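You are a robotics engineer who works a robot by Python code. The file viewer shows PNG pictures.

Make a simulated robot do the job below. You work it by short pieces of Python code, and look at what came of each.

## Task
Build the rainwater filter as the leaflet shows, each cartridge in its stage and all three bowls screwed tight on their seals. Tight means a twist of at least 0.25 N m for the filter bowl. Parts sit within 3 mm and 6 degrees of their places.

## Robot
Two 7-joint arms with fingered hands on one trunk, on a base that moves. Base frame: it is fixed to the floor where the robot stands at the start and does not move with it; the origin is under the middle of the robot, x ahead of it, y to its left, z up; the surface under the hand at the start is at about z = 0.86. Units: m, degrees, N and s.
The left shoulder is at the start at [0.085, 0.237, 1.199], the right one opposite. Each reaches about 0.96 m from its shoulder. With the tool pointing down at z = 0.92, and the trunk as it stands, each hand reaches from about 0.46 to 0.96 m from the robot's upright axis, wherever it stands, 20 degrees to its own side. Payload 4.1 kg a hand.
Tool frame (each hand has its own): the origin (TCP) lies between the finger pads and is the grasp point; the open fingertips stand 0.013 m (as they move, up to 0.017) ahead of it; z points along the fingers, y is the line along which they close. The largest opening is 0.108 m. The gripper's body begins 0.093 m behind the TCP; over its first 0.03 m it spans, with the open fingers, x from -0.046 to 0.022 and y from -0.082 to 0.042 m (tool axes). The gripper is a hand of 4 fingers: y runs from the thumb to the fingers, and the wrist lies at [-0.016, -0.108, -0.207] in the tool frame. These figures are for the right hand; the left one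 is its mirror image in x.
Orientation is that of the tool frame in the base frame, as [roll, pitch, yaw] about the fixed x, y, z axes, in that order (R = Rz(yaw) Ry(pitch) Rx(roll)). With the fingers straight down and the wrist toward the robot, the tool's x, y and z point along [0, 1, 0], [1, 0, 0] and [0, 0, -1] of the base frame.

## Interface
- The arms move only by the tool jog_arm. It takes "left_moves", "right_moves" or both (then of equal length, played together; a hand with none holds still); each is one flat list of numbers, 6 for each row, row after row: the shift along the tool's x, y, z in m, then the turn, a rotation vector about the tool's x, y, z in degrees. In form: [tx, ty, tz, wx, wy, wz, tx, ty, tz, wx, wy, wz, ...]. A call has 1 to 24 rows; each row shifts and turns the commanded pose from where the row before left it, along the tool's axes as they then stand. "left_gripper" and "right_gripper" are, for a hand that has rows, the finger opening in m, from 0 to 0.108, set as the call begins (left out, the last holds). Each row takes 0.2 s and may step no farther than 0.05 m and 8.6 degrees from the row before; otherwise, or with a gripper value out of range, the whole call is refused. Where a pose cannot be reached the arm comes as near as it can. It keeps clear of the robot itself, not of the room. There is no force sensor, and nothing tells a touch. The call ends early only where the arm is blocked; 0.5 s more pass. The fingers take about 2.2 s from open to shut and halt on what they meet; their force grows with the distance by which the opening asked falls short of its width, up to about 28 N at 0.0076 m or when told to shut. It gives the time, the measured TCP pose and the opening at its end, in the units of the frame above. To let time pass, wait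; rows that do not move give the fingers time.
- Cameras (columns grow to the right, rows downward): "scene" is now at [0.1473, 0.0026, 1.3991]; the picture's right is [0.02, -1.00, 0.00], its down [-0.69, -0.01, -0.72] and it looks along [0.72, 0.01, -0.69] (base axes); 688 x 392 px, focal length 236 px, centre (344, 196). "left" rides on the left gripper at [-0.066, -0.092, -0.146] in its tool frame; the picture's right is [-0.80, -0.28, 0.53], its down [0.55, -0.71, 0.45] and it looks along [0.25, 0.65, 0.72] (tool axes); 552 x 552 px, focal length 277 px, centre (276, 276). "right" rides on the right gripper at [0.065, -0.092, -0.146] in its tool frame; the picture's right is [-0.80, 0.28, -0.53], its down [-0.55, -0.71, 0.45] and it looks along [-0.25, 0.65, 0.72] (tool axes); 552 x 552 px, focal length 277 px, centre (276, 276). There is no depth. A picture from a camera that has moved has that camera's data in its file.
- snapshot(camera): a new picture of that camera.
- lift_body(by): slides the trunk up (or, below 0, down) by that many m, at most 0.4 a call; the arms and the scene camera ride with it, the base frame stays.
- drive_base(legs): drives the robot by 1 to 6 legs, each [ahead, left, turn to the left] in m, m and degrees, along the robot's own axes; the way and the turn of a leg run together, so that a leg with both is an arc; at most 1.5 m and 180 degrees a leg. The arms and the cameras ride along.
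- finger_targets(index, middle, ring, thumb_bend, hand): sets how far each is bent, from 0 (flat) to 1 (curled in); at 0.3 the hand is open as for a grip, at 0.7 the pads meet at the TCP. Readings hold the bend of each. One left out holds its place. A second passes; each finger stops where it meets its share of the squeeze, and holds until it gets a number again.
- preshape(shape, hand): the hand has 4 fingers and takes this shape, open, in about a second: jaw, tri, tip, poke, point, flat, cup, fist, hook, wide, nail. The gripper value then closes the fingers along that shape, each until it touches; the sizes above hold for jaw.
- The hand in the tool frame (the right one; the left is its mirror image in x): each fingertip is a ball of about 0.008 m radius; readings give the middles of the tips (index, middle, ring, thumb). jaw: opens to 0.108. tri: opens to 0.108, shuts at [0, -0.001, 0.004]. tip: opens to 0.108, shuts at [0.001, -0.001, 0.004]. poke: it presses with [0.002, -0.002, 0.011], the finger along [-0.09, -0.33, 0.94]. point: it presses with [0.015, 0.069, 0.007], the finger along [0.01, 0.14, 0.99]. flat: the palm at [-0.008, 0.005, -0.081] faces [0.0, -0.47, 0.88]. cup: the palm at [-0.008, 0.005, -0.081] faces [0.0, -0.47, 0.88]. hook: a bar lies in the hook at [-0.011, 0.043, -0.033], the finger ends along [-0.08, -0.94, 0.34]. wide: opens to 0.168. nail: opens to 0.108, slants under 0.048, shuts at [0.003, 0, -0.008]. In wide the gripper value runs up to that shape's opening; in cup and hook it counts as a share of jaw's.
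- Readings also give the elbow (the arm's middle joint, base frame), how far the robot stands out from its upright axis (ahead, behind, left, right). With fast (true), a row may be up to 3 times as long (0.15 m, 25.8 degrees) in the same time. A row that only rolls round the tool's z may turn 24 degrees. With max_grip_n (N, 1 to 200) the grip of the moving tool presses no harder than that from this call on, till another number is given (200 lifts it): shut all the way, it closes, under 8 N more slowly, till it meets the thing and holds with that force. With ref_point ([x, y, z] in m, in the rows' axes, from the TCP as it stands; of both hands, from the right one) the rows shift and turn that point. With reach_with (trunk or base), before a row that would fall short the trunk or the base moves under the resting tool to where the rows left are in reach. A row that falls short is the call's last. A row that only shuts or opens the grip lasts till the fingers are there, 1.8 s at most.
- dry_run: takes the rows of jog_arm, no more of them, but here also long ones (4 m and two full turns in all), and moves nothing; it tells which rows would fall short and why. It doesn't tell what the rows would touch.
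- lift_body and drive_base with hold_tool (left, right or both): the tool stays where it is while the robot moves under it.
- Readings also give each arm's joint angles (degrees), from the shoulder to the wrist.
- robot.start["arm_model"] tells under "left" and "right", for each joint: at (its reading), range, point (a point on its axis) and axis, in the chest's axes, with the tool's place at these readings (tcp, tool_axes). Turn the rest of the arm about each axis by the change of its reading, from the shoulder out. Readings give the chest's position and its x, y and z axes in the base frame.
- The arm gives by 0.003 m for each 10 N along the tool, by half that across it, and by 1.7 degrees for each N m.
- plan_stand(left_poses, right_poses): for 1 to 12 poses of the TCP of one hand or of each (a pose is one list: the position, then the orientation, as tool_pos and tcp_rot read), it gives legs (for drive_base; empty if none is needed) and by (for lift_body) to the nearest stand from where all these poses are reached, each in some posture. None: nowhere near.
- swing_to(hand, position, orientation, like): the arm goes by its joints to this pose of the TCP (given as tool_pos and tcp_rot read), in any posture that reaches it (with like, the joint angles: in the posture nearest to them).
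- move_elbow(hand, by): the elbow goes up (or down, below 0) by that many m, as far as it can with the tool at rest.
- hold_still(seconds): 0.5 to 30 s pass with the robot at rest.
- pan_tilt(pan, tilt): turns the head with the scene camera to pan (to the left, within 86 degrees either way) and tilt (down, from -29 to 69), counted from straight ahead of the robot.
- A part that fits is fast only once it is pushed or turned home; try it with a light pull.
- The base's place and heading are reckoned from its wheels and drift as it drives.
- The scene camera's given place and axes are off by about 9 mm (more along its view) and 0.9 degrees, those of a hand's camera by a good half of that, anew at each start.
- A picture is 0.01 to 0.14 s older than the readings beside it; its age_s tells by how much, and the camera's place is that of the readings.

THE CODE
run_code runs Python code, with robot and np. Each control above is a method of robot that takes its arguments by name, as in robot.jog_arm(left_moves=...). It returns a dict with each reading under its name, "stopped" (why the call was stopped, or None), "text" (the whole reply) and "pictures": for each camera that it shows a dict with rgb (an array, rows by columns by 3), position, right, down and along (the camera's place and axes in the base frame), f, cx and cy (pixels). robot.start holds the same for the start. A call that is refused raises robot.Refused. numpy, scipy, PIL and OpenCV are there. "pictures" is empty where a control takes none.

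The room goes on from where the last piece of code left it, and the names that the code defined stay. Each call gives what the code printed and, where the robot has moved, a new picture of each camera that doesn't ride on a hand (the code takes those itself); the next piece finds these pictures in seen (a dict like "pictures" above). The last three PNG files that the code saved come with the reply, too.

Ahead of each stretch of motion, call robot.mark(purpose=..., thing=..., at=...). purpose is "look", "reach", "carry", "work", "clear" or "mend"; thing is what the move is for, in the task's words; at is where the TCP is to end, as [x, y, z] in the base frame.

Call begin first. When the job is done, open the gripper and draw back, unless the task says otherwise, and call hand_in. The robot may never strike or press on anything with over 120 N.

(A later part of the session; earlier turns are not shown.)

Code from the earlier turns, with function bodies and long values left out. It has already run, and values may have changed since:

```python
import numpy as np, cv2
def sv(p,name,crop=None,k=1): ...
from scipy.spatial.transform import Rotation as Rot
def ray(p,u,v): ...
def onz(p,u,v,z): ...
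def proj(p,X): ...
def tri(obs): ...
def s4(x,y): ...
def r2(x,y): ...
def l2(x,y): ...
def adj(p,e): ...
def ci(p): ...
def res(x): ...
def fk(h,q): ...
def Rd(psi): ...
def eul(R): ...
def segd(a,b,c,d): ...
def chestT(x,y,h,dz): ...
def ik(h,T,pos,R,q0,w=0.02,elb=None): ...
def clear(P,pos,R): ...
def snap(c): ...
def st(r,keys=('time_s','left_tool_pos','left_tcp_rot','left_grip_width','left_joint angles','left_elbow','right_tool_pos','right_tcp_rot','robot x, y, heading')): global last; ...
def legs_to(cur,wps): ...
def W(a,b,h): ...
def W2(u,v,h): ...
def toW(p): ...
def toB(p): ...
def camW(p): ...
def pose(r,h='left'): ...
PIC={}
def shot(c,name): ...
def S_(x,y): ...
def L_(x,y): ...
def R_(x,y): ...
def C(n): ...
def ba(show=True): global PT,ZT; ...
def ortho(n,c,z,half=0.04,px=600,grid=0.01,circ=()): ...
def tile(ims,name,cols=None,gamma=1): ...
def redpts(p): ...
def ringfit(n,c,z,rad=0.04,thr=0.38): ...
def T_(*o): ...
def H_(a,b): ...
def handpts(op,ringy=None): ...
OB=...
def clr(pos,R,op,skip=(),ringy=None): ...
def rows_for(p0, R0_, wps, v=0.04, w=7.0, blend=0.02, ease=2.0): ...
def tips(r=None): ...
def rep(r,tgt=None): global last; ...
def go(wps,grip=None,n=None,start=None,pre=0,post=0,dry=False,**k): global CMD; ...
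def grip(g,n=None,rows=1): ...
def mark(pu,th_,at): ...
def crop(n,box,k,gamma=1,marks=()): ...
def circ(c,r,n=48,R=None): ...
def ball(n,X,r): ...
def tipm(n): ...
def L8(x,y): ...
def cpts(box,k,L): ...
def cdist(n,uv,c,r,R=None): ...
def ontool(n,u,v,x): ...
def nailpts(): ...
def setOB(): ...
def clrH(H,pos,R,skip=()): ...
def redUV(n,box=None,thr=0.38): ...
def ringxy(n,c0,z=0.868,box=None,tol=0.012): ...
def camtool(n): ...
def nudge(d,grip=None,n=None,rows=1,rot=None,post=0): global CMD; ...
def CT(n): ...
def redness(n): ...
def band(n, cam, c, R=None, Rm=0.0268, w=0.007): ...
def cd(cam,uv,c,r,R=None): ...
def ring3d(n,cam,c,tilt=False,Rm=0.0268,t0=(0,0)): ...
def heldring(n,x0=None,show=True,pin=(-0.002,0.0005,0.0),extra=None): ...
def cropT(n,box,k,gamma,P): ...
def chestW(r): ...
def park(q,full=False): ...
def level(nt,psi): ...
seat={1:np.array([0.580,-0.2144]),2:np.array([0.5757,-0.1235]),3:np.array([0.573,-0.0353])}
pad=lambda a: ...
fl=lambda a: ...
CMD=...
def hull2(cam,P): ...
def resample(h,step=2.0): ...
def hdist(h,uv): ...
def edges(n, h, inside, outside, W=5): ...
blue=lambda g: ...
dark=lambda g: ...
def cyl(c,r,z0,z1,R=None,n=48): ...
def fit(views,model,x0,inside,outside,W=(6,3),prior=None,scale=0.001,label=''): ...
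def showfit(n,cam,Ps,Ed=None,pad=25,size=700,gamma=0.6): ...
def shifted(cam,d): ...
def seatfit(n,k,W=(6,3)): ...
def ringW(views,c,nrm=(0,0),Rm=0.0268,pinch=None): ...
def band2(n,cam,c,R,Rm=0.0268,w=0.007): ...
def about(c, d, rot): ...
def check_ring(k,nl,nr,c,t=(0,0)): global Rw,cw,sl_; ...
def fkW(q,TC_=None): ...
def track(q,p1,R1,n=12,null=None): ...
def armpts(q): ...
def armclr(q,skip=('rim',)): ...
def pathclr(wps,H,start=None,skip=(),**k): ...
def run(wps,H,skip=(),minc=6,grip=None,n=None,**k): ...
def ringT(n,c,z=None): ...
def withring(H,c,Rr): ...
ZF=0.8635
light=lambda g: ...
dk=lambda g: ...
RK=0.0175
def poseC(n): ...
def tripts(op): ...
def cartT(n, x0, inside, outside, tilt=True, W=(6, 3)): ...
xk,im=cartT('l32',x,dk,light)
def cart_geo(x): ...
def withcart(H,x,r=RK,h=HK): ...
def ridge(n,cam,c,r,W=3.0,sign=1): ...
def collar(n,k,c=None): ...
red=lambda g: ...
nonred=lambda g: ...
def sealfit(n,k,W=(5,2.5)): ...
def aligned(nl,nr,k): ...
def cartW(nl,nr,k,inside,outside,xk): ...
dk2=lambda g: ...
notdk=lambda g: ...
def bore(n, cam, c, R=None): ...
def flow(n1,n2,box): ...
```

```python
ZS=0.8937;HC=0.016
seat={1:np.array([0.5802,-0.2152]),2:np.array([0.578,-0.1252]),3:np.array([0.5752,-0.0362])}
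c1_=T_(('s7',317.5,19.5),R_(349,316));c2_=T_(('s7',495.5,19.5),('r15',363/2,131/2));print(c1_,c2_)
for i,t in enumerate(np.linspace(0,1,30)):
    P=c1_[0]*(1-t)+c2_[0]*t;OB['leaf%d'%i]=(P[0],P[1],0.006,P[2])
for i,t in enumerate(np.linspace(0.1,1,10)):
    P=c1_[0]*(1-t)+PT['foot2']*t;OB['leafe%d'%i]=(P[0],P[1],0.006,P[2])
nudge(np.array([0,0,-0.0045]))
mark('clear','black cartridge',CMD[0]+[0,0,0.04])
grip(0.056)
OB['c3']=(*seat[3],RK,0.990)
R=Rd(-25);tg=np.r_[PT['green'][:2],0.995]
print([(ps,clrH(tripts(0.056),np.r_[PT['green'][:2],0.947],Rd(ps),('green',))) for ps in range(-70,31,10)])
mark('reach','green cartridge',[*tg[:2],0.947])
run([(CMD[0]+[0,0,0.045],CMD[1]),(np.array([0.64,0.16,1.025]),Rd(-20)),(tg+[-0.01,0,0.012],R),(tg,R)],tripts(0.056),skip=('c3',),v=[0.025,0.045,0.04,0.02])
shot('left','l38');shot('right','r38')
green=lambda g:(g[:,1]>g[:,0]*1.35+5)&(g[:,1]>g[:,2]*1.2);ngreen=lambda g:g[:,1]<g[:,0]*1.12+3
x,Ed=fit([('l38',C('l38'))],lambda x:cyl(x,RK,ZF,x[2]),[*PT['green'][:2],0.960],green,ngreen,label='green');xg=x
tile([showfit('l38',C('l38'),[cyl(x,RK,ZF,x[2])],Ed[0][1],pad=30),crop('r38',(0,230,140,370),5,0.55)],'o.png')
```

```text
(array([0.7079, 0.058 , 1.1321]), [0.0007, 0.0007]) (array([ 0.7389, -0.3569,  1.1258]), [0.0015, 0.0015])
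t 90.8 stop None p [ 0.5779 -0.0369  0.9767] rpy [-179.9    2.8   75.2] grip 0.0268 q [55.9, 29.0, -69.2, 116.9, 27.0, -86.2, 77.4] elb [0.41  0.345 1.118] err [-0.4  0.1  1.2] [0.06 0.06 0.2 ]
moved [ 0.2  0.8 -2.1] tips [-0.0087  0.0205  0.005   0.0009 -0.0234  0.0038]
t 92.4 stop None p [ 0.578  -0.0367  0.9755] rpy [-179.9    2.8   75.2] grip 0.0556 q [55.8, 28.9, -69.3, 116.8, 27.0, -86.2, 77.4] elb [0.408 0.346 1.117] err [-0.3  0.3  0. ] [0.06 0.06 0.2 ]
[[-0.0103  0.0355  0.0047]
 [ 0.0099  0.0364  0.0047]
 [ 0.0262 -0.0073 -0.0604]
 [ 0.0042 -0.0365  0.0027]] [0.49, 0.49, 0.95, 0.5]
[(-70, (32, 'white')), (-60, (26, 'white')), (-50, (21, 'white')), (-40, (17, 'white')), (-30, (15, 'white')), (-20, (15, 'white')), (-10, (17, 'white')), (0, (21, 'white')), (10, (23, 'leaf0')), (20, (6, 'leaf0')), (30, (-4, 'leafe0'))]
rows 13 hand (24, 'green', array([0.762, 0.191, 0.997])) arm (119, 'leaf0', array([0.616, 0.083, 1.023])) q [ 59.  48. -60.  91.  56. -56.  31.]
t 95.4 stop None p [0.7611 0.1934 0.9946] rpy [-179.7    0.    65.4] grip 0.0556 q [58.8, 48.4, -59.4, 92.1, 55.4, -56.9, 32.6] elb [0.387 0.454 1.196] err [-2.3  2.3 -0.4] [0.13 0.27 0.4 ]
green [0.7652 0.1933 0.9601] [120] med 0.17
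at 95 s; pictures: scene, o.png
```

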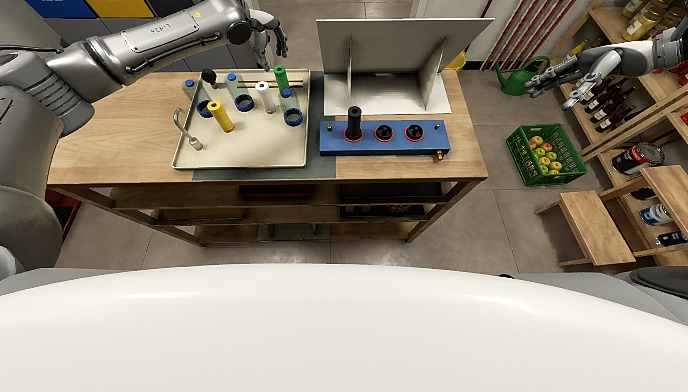

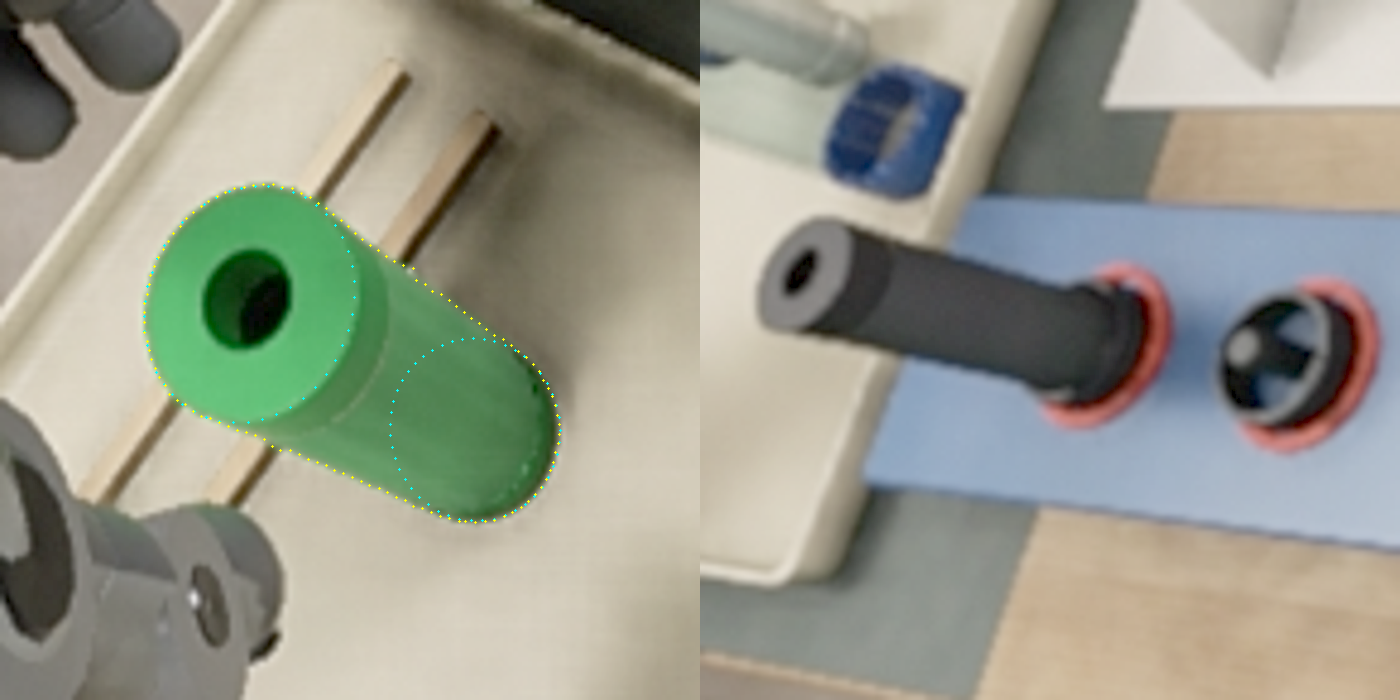

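```python
pc,Rc=poseC('l38');d=np.r_[xg[:2],0.947]-Rc@[0.0,-0.0015,0]-pc;print(d)
run([(CMD[0]+d*[1,1,0.4],CMD[1]),(CMD[0]+d,CMD[1])],tripts(0.056),skip=('green',),v=0.015)
shot('left','l39')
x,im=cartT('l39',[0.0,-0.0015,-0.0133,0,0],green,ngreen,False)
if np.hypot(x[0],x[1]+0.0015)<0.003:
    grip(0.0,n=14);mark('carry','green cartridge',[*seat[2],0.977])
    run([(CMD[0]+[0,0,0.045],CMD[1])],tripts(0.035),skip=('green',),v=0.02)
    shot('left','l40');print(tips())
    xk,im2=cartT('l40',x+[0,-0.002,0,0,0.03],green,ngreen);print(np.degrees(xk[3:]));tile([im,im2],'o.png')
else: tile([im],'o.png')
```

```text
[ 0.0048 -0.0016 -0.0457]
rows 6 hand (20, 'white', array([0.768, 0.19 , 0.951])) arm (95, 'bowlB', array([0.768, 0.19 , 0.949])) q [ 57.  45. -61.  86.  53. -52.  30.]
t 96.9 stop None p [0.7658 0.1898 0.9497] rpy [-179.8    0.    65.4] grip 0.0556 q [56.2, 45.4, -60.5, 88.0, 52.2, -53.4, 31.9] elb [0.388 0.443 1.17 ] err [-2.4  0.3  0.4] [0.08 0.18 0.4 ]
l39 cart [ 0.0019 -0.0015 -0.0119 -0.0001  0.0039] [149] med 0.21
t 98.6 stop None p [0.7657 0.1899 0.9498] rpy [-179.7    0.    65.4] grip 0.0258 q [56.2, 45.4, -60.5, 88.0, 52.2, -53.5, 31.9] elb [0.388 0.443 1.17 ] err [-2.5  0.4  0.5] [0.13 0.27 0.4 ]
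[[-0.0094  0.018   0.005 ]
 [ 0.0091  0.0175  0.0045]
 [ 0.0272 -0.0066 -0.062 ]
 [ 0.0023 -0.0254  0.0038]] [0.62, 0.62, 0.96, 0.57]
rows 5 hand (29, 'white', array([0.768, 0.19 , 0.951])) arm (98, 'bowlB', array([0.768, 0.19 , 0.953])) q [ 59.  47. -59.  89.  56. -56.  31.]
t 100.1 stop None p [0.768  0.1904 0.9944] rpy [-179.8    0.    64.9] grip 0.024 q [59.0, 47.4, -58.8, 90.5, 55.6, -57.0, 31.2] elb [0.392 0.448 1.192] err [-0.3  0.9  0.1] [ 0.08  0.18 -0.1 ]
[[-0.0105  0.0183  0.0042]
 [ 0.0091  0.0175  0.0045]
 [ 0.0274 -0.0054 -0.0709]
 [ 0.0023 -0.0254  0.0038]]
l40 cart [ 0.0021 -0.0049 -0.0113  0.0078  0.0257] [121] med 0.2
[0.4459 1.4738]
at 100 s; pictures: scene, o.png
```

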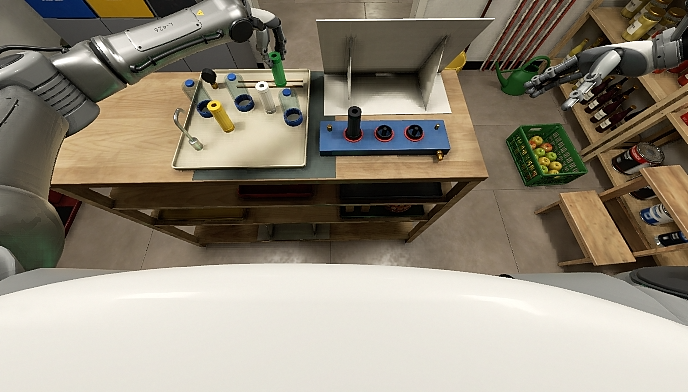

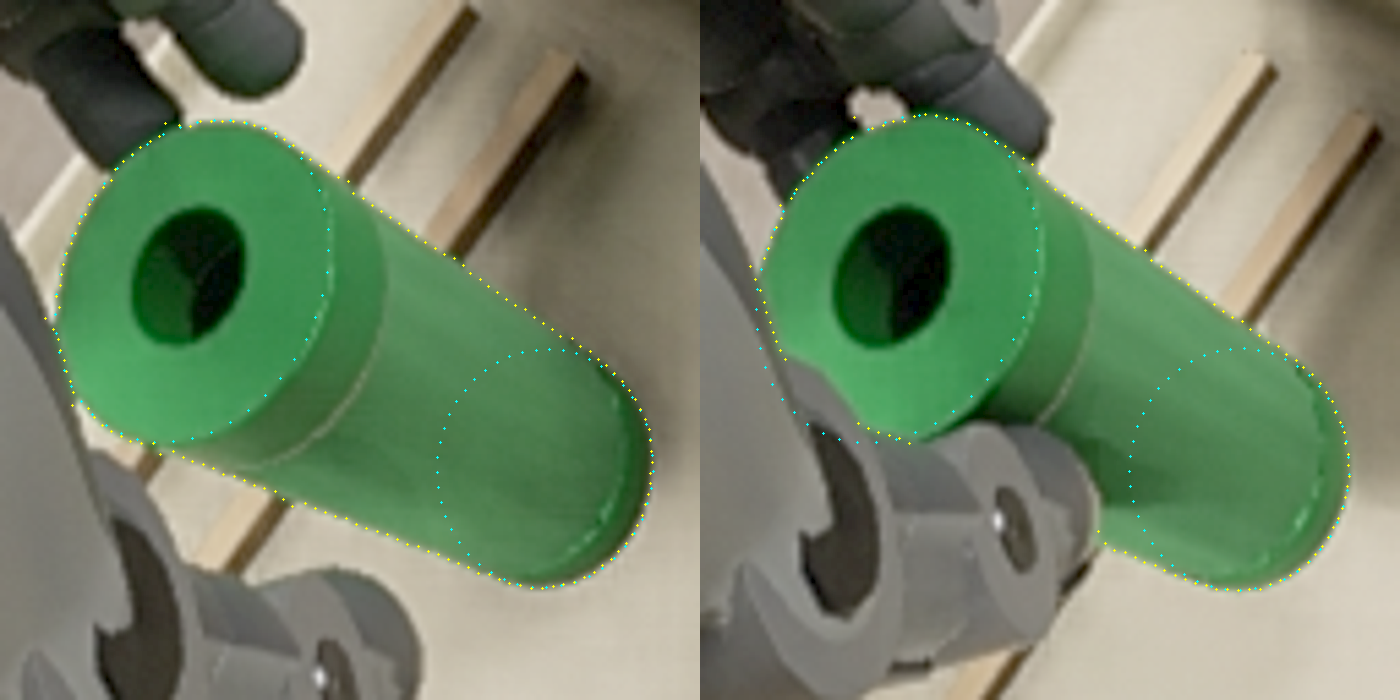

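```python
OB.pop('green')
b,a=cart_geo(xk);R=level(a,-20);tg=np.r_[seat[2],0.933]-R@b
run([(np.array([0.765,0.192,1.095]),CMD[1]),(np.array([0.60,0.11,1.10]),R),(np.array([tg[0],tg[1]+0.005,1.105]),R),(tg,R)],withcart(tripts(0.035),xk),v=[0.035,0.045,0.045,0.025])
shot('left','l41');shot('right','r41')
a,x1,x=cartW('l41','r41',2,green,ngreen,xk);cc=collar('l41',2)
```

```text
rows 18 hand (21, 'c3', array([ 0.59 , -0.017,  1.103])) arm (127, 'leaf0', array([0.768, 0.19 , 1.003])) q [ 68.  20. -73. 108.  34. -85.  79.]
t 104.2 stop None p [ 0.5848 -0.1272  1.0169] rpy [179.6   1.4  70.3] grip 0.0224 q [68.7, 20.4, -73.3, 108.9, 34.3, -85.1, 79.8] elb [0.452 0.267 1.175] err [ 2.9  2.  -1.4] [0.09 0.02 0.3 ]
seal l41 2 [ 0.5788 -0.1255] [66] med 0.27
seal r41 2 [ 0.5777 -0.1225] [34] med 0.09
left only [ 0.5794 -0.1229  0.93    0.0003  0.0117] [89] med 0.27
both [ 0.5795 -0.1229  0.9304 -0.0001  0.0078] [85, 70] med 0.31
from grip [1.  3.2] 0.9301797041044224 | left [0.6 2.6] [0.  0.7] | both [0.7 2.6] 0.9303819715233036 [-0.   0.4]
collar l41 2 [ 0.5773 -0.1253] 49 0.22
at 104 s; pictures: scene, o.png
```

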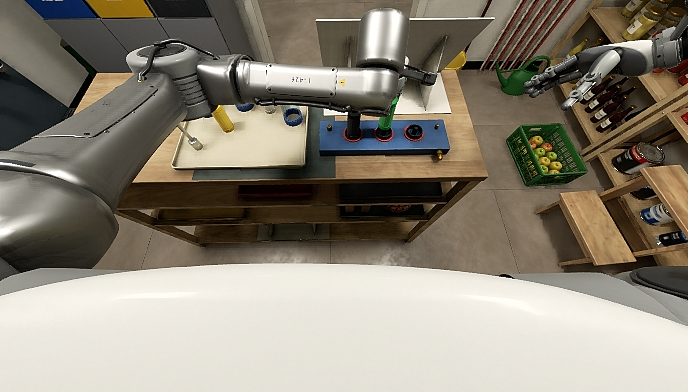

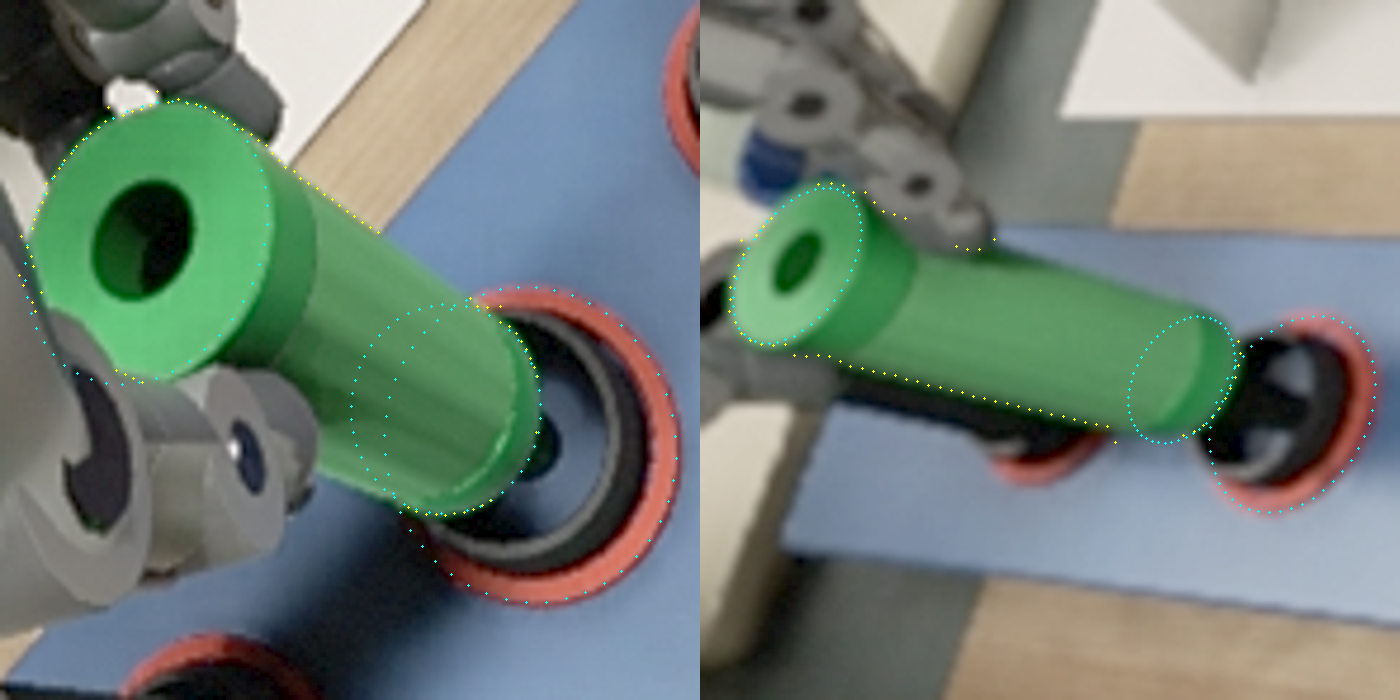

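```python
def seat_cart(nm,k,x,cen,tagn):
    bW=x[:3].copy();rot=-np.degrees([x[3],x[4],0]);d1=about(bW,np.r_[cen-bW[:2],-0.004],rot);R2=Rot.from_rotvec(rot,degrees=True).as_matrix()@CMD[1]
    z0=pose(last)[0][2];dz=0.915-bW[2]
    go([(CMD[0]+d1,R2),(CMD[0]+[d1[0],d1[1],dz],R2)],start=CMD,v=0.006,ease=1)
    shot('left',tagn+'a');b0=bore(tagn+'a',CT(tagn+'a'),xk[:3])[0];print('went',pose(last)[0][2]-z0,'of',dz,'bore',b0,proj(CT(tagn+'a'),xk[:3]))
    if pose(last)[0][2]-z0>dz+0.0035 or np.linalg.norm(b0-proj(CT(tagn+'a'),xk[:3]))>3: print('CHECK');return False
    mark('work',nm,CMD[0]-[0,0,0.021])
    go([(CMD[0]+[0,0,-(0.915-ZS)-0.003],R2)],start=CMD,v=0.007,ease=1,post=1)
    shot('left',tagn+'b');shot('right',tagn+'r');print('foot z',poseC(tagn+'b')[0][2]-cart_geo(xk)[0][2],pose(last)[0][2]-cart_geo(xk)[0][2],'bore',bore(tagn+'b',CT(tagn+'b'),xk[:3]))
    tile([crop(tagn+'b',(230,270,390,430),4.4,0.55),crop(tagn+'r',(20,220,200,400),3.9,0.55)],'o.png');return True
ok=seat_cart('green cartridge',2,x,cc*0.7+a*0.3,'g')
```

```text
t 105.5 stop None p [ 0.5791 -0.1299  1.0016] rpy [179.3   1.2  70.3] grip 0.0223 q [67.4, 19.7, -74.6, 108.4, 32.1, -84.6, 80.4] elb [0.449 0.268 1.167] err [-0.4  1.8 -1.3] [0.17 0.11 0.31]
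went -0.01529999999999987 of -0.015381971523303561 bore [265.8503 340.6264] [264.8162 340.5272]
t 107.2 stop None p [ 0.5808 -0.1313  0.9794] rpy [179.3   1.2  70.3] grip 0.0224 q [65.7, 19.1, -76.0, 106.7, 29.8, -82.8, 80.2] elb [0.442 0.265 1.151] err [1.3 0.3 0.8] [0.17 0.11 0.31]
foot z 0.8938594553509314 0.8942233917580809 bore (array([265.4978, 340.1322]), np.int64(454))
at 107 s; pictures: scene, o.png
```

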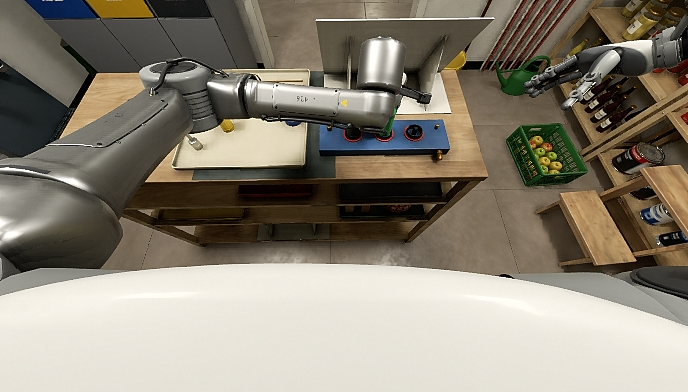

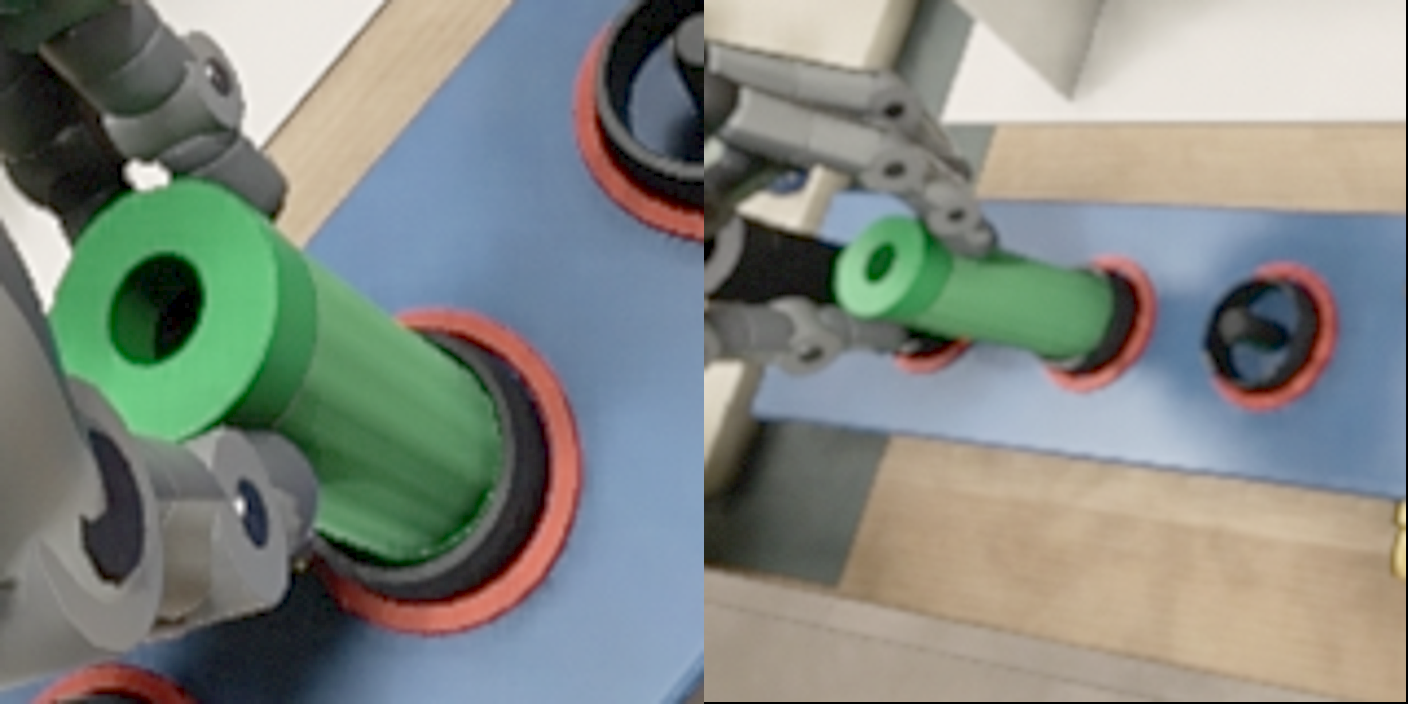

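```python
mark('clear','green cartridge',CMD[0]+[0,0,0.04])
grip(0.056)
OB['c2']=(*seat[2],RK,0.990)
print([(ps,clrH(tripts(0.056),np.r_[PT['yellow'][:2],0.947],Rd(ps),('yellow',))) for ps in range(-70,51,10)])
R=Rd(-10);tg=np.r_[PT['yellow'][:2],0.995]
mark('reach','yellow cartridge',[*tg[:2],0.947])
run([(CMD[0]+[0,0,0.055],CMD[1]),(np.array([0.60,0.30,1.025]),R),(tg+[0,0,0.012],R),(tg,R)],tripts(0.056),skip=('c2',),v=[0.025,0.048,0.04,0.02])
shot('left','l42');shot('right','r42')
yellow=lambda g:(g[:,2]<g[:,0]*0.5)&(g[:,0]>50);nyellow=lambda g:g[:,2]>g[:,0]*0.62
x,Ed=fit([('l42',C('l42'))],lambda x:cyl(x,RK,ZF,x[2]),[*PT['yellow'][:2],0.960],yellow,nyellow,label='yellow');xg=x
tile([showfit('l42',C('l42'),[cyl(x,RK,ZF,x[2])],Ed[0][1],pad=30),crop('r42',(0,220,200,400),3.5,0.55)],'o.png')
```

```text
t 108.8 stop None p [ 0.5799 -0.1319  0.9773] rpy [179.3   1.2  70.3] grip 0.056 q [65.5, 19.1, -76.1, 106.6, 29.7, -82.6, 80.3] elb [0.443 0.267 1.152] err [ 0.4 -0.3 -1.3] [0.17 0.11 0.31]
[[-0.0092  0.036   0.0041]
 [ 0.009   0.036   0.0032]
 [ 0.027  -0.008  -0.0596]
 [ 0.0042 -0.0354  0.0035]] [0.49, 0.49, 0.95, 0.48]
[(-70, (21, 'tap5')), (-60, (21, 'tap5')), (-50, (24, 'bowlB')), (-40, (26, 'bowlB')), (-30, (26, 'bowlB')), (-20, (27, 'bowlB')), (-10, (26, 'bowlB')), (0, (25, 'bowlC')), (10, (25, 'bowlC')), (20, (26, 'bowlC')), (30, (28, 'bowlC')), (40, (28, 'bowlC')), (50, (27, 'tap5'))]
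rows 16 hand (24, 'yellow', array([0.615, 0.353, 0.995])) arm (112, 'c3', array([ 0.579, -0.132,  0.984])) q [ 43.  78. -60. 120.  46. -51.  55.]
t 112.5 stop None p [0.6146 0.3548 0.9932] rpy [180.    0.   79.8] grip 0.056 q [43.0, 78.8, -60.0, 120.2, 45.2, -50.4, 55.9] elb [0.239 0.588 1.259] err [-0.8  1.7 -1.8] [ 0.   0.  -0.2]
yellow [0.6145 0.3545 0.9611] [122] med 0.15
at 112 s; pictures: scene, o.png
```

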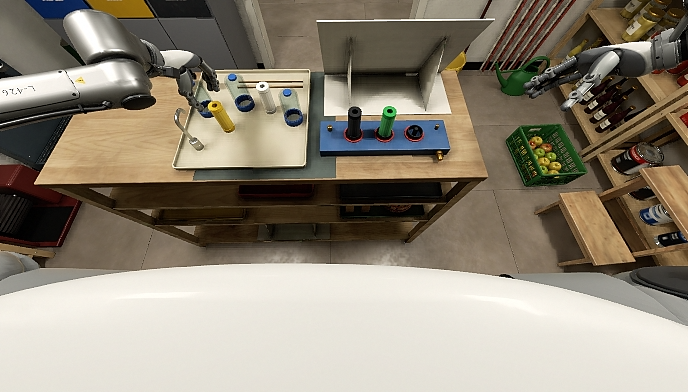

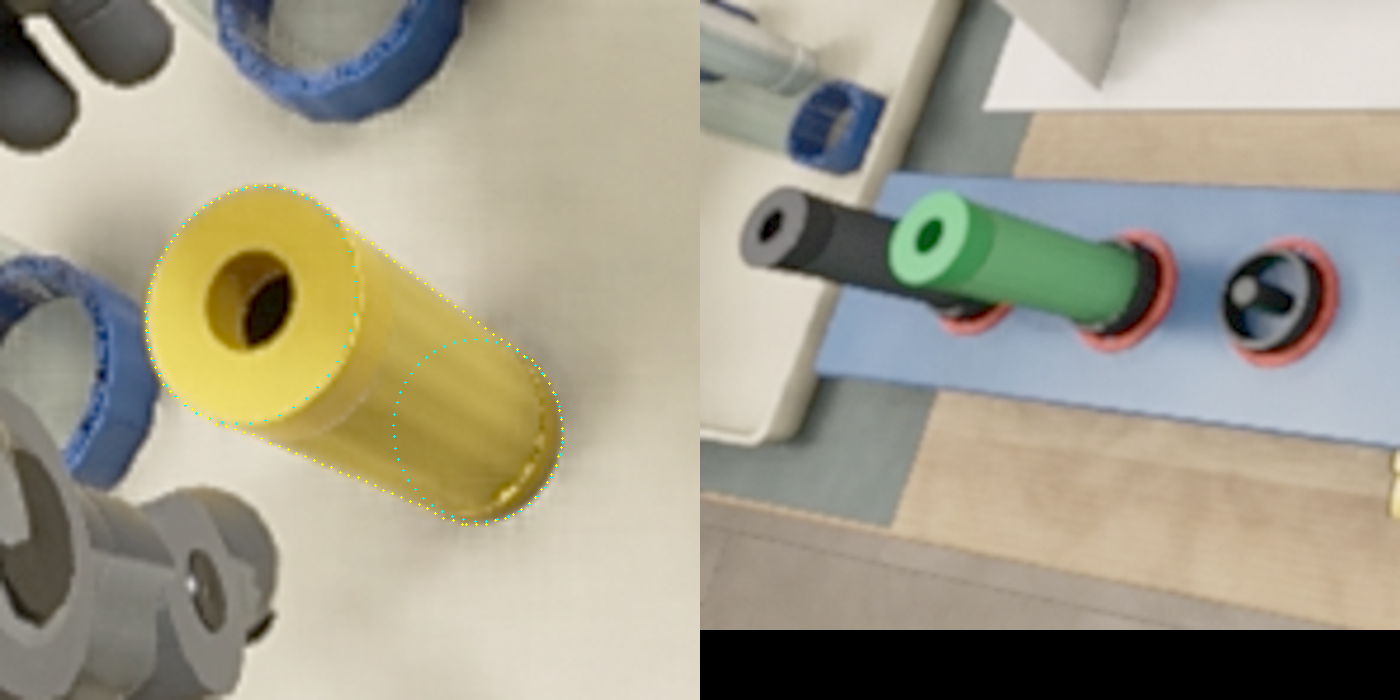

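```python
pc,Rc=poseC('l42');d=np.r_[xg[:2],0.9475]-Rc@[0.001,-0.0015,0]-pc;print(d)
run([(CMD[0]+d*[1,1,0.4],CMD[1]),(CMD[0]+d,CMD[1])],tripts(0.056),skip=('yellow',),v=0.015)
shot('left','l43')
x,im=cartT('l43',[0.0,-0.0015,-0.0133,0,0],yellow,nyellow,False)
if np.hypot(x[0]-0.001,x[1]+0.0015)<0.003:
    grip(0.0,n=14);mark('carry','yellow cartridge',[*seat[1],0.977])
    run([(CMD[0]+[0,0,0.045],CMD[1])],tripts(0.035),skip=('yellow',),v=0.02)
    shot('left','l44');print(tips())
    xk,im2=cartT('l44',x+[0,-0.002,0,0,0.03],yellow,nyellow);print(np.degrees(xk[3:]));tile([im,im2],'o.png')
else: tile([im],'o.png')
```

```text
[ 0.0028 -0.0015 -0.0452]
rows 6 hand (23, 'bowlB', array([0.618, 0.352, 0.96 ])) arm (77, 'tap2', array([0.618, 0.352, 0.95 ])) q [ 40.  75. -61. 116.  40. -48.  56.]
t 114.2 stop None p [0.6168 0.3533 0.95  ] rpy [180.    0.   79.8] grip 0.056 q [39.2, 75.0, -60.8, 116.6, 39.7, -48.3, 56.7] elb [0.238 0.583 1.228] err [-1.4  1.7  0.2] [ 0.   0.  -0.2]
l43 cart [ 0.0003 -0.0008 -0.0126  0.0001  0.0037] [145] med 0.18
t 116.7 stop None p [0.617  0.3531 0.9503] rpy [180.    0.   79.9] grip 0.0289 q [39.3, 75.0, -60.8, 116.7, 39.7, -48.4, 56.7] elb [0.238 0.583 1.228] err [-1.2  1.4  0.5] [ 0.   0.  -0.1]
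[[-0.0089  0.0212  0.0039]
 [ 0.01    0.0191  0.0036]
 [ 0.0271 -0.007  -0.0674]
 [ 0.0019 -0.0254  0.0029]] [0.61, 0.62, 1.0, 0.57]
rows 5 hand (30, 'bowlC', array([0.618, 0.352, 0.952])) arm (80, 'tap2', array([0.618, 0.352, 0.953])) q [ 44.  78. -60. 119.  46. -51.  55.]
t 118.2 stop None p [0.6154 0.3506 0.993 ] rpy [180.    0.   79.8] grip 0.0276 q [42.6, 78.1, -59.2, 120.2, 45.0, -51.2, 55.8] elb [0.236 0.589 1.255] err [-2.8 -1.1 -1.8] [ 0.   0.  -0.2]
[[-0.0104  0.02    0.0041]
 [ 0.0093  0.0173  0.0043]
 [ 0.0273 -0.006  -0.0711]
 [ 0.0019 -0.0254  0.0029]]
l44 cart [-0.0004 -0.0033 -0.0114 -0.0005  0.0044] [132] med 0.18
[-0.03   0.252]
at 118 s; pictures: scene, o.png
```

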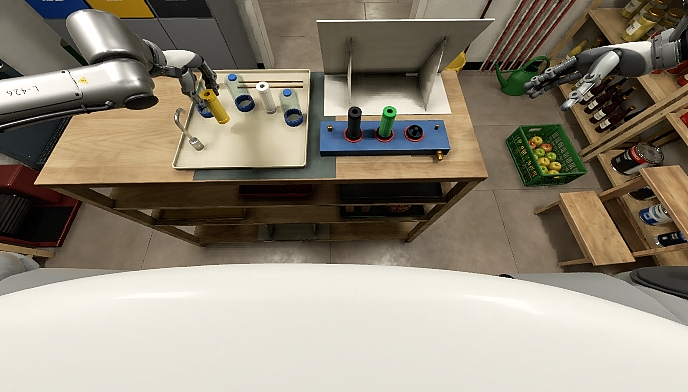

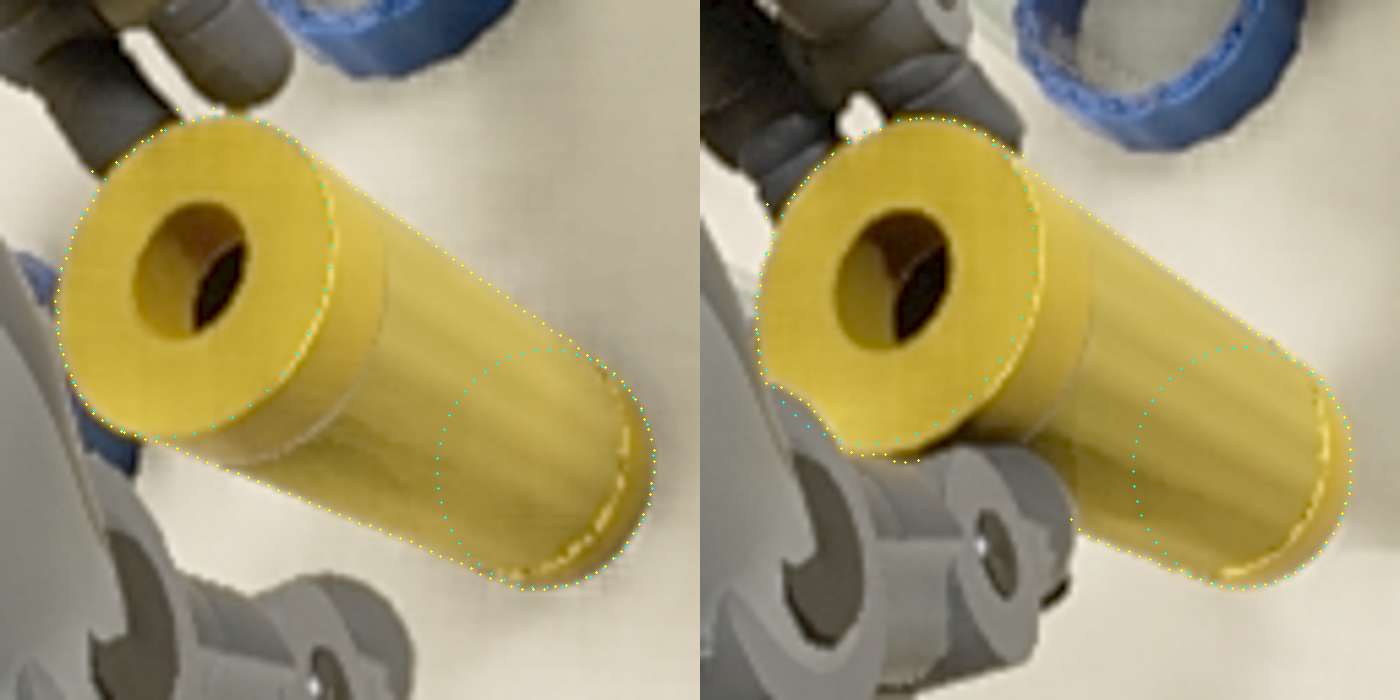

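```python
OB.pop('yellow')
b,a=cart_geo(xk);R=level(a,-22);tg=np.r_[seat[1],0.933]-R@b
run([(np.array([0.60,0.30,1.04]),CMD[1]),(np.array([0.57,0.07,1.10]),R),(np.array([tg[0],tg[1]+0.005,1.105]),R),(tg,R)],withcart(tripts(0.035),xk),v=[0.04,0.048,0.048,0.025])
shot('left','l45');shot('right','r45')
a,x1,x=cartW('l45','r45',1,yellow,lambda g:(g[:,2]>g[:,0]*0.62),xk);cc=collar('l45',1)
```

```text
rows 19 hand (20, 'c3', array([ 0.574, -0.015,  1.102])) arm (126, 'tap1', array([0.616, 0.345, 1.001])) q [ 76.   9. -77.  95.  38. -81.  80.]
t 123.2 stop None p [ 0.5822 -0.2169  1.0182] rpy [-179.8    0.3   68.2] grip 0.0277 q [76.3, 9.5, -77.3, 95.9, 37.9, -81.2, 81.2] elb [0.456 0.186 1.207] err [-1.2 -0.8  0.1] [0.02 0.18 0.2 ]
seal l45 1 [ 0.5825 -0.2143] [62] med 0.46
seal r45 1 [ 0.5821 -0.2118] [36] med 0.16
left only [ 0.578  -0.2149  0.9352 -0.0088 -0.0063] [125] med 0.28
both [ 0.5788 -0.215   0.9335 -0.0139  0.0037] [128, 98] med 0.42
from grip [-2.9  0.2] 0.9322684514918795 | left [-4.6 -0.7] [-0.5 -0.4] | both [-3.8 -0.8] 0.9335213866714058 [-0.8  0.2]
collar l45 1 [ 0.581  -0.2148] 45 0.19
at 123 s; pictures: scene, o.png
```

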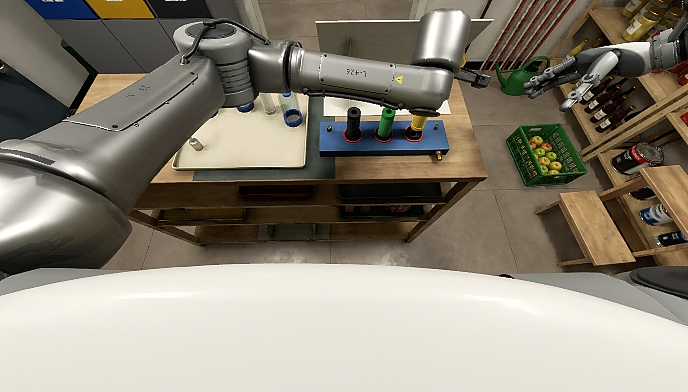

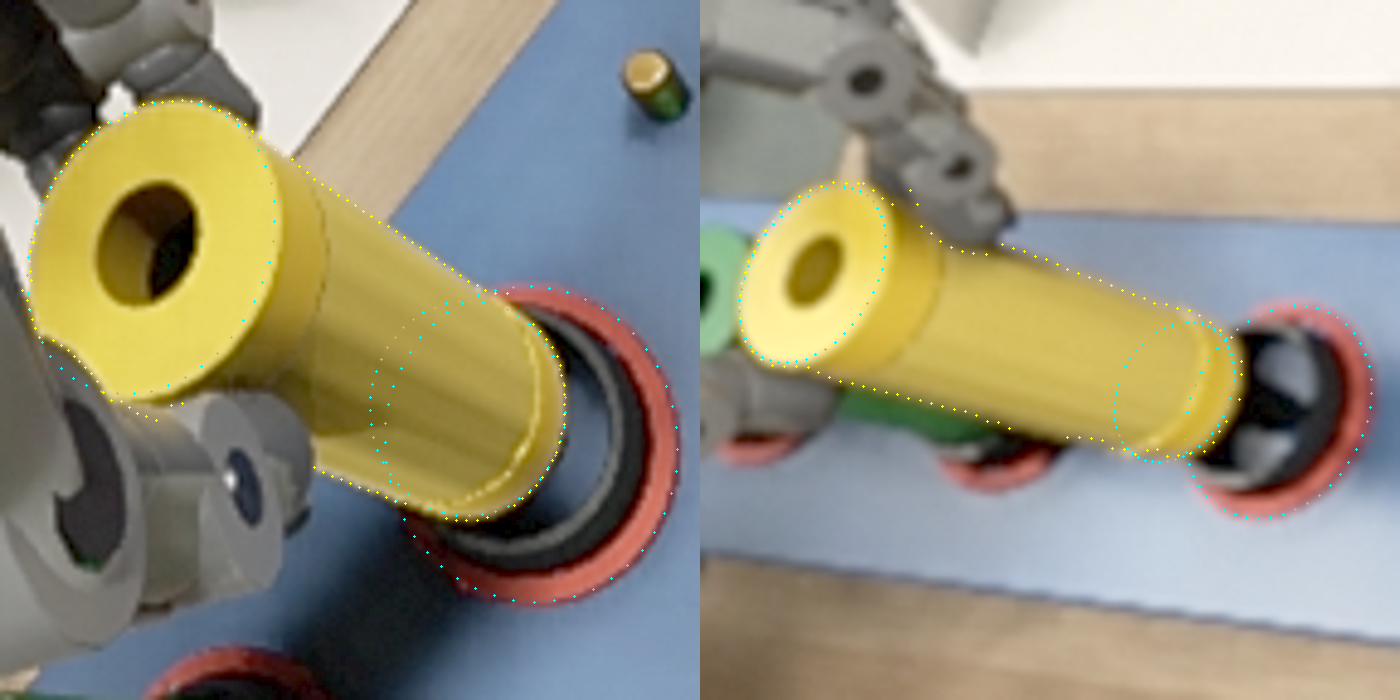

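```python
x=np.array([0.579,-0.2147,0.9326,-0.008,0.0]);ok=seat_cart('yellow cartridge',1,x,cc*0.7+a*0.3,'y')
```

```text
t 124.7 stop None p [ 0.5859 -0.2156  0.9986] rpy [-179.6   -0.1   68. ] grip 0.0281 q [75.0, 8.9, -78.5, 94.0, 36.7, -79.9, 80.8] elb [0.454 0.183 1.198] err [-0.1  1.1 -1.9] [0.01 0.21 0.  ]
went -0.01959999999999995 of -0.01759999999999995 bore [267.4581 337.2302] [267.5419 335.936 ]
t 126.4 stop None p [ 0.5857 -0.2175  0.9794] rpy [-179.7   -0.1   68. ] grip 0.0285 q [73.2, 8.1, -79.9, 92.5, 34.6, -78.3, 81.0] elb [0.451 0.182 1.187] err [-0.3 -0.8  3.2] [-0.03  0.12  0.  ]
foot z 0.8920657936121561 0.8942943726586934 bore (array([267.2662, 336.7685]), np.int64(432))
at 126 s; pictures: scene, o.png
```

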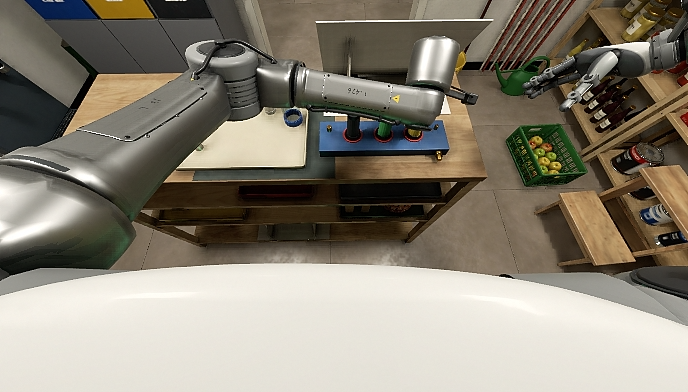

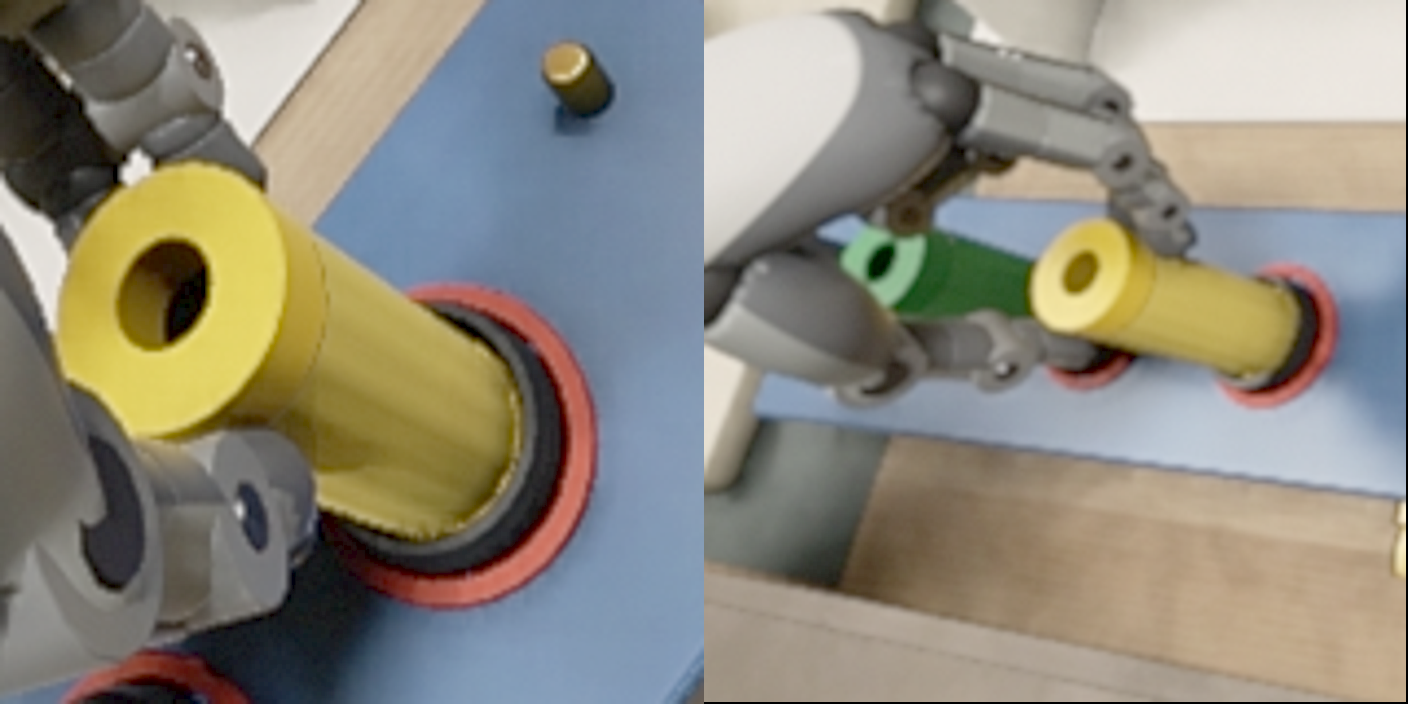

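```python
nblue=lambda g:g[:,2]<g[:,0]*1.12+3
bl=lambda g:(g[:,2]>g[:,0]*1.45+6)
bowl={}
for k,ns in(('bowlA',('l30','l18','l9b','l8')),('bowlB',('l42','l7','l24')),('bowlC',('l42','l7'))):
    try:
        x,Ed=fit([(n,C(n)) for n in ns],lambda x:cyl(x,x[2],ZF,ZF+x[3]),[*PT[k][:2],0.029,0.02],bl,nblue,label=k+' base');bowl[k]=x
    except Exception as e: print(k,e)
x,Ed=fit([(n,C(n)) for n in('l30','l9b','l7')],lambda x:cyl(x,x[2],x[3]-x[4],x[3]),[*PT['bowlA'][:2],0.012,0.976,0.005],bl,lambda g:g[:,2]<g[:,0]*1.25+3,label='cap A');capA=x
c=bowl['bowlA']
tile([showfit('l30',C('l30'),[cyl(c,c[2],ZF,ZF+c[3]),cyl(capA,capA[2],capA[3]-capA[4],capA[3]),cyl(c,0.028,0.95,0.965)],pad=8,gamma=0.8),showfit('l9b',C('l9b'),[cyl(c,c[2],ZF,ZF+c[3]),cyl(capA,capA[2],capA[3]-capA[4],capA[3]),cyl(c,0.028,0.95,0.965)],pad=8,gamma=0.8)],'o.png')
sv(PIC['l42'],'l.png',None,2);sv(PIC['l24'],'l2.png',None,2)
```

```text
bowlA base [0.6561 0.1536 0.0287 0.0197] [75, 96, 64, 53] med 0.37
bowlB base [0.7111 0.3169 0.0278 0.0209] [75, 41, 143] med 0.61
bowlC base [0.6823 0.4331 0.0278 0.0207] [40, 43] med 0.3
cap A [0.6553 0.153  0.0114 0.9757 0.007 ] [37, 53, 31] med 0.34
at 126 s; pictures: o.png, l.png, l2.png
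```

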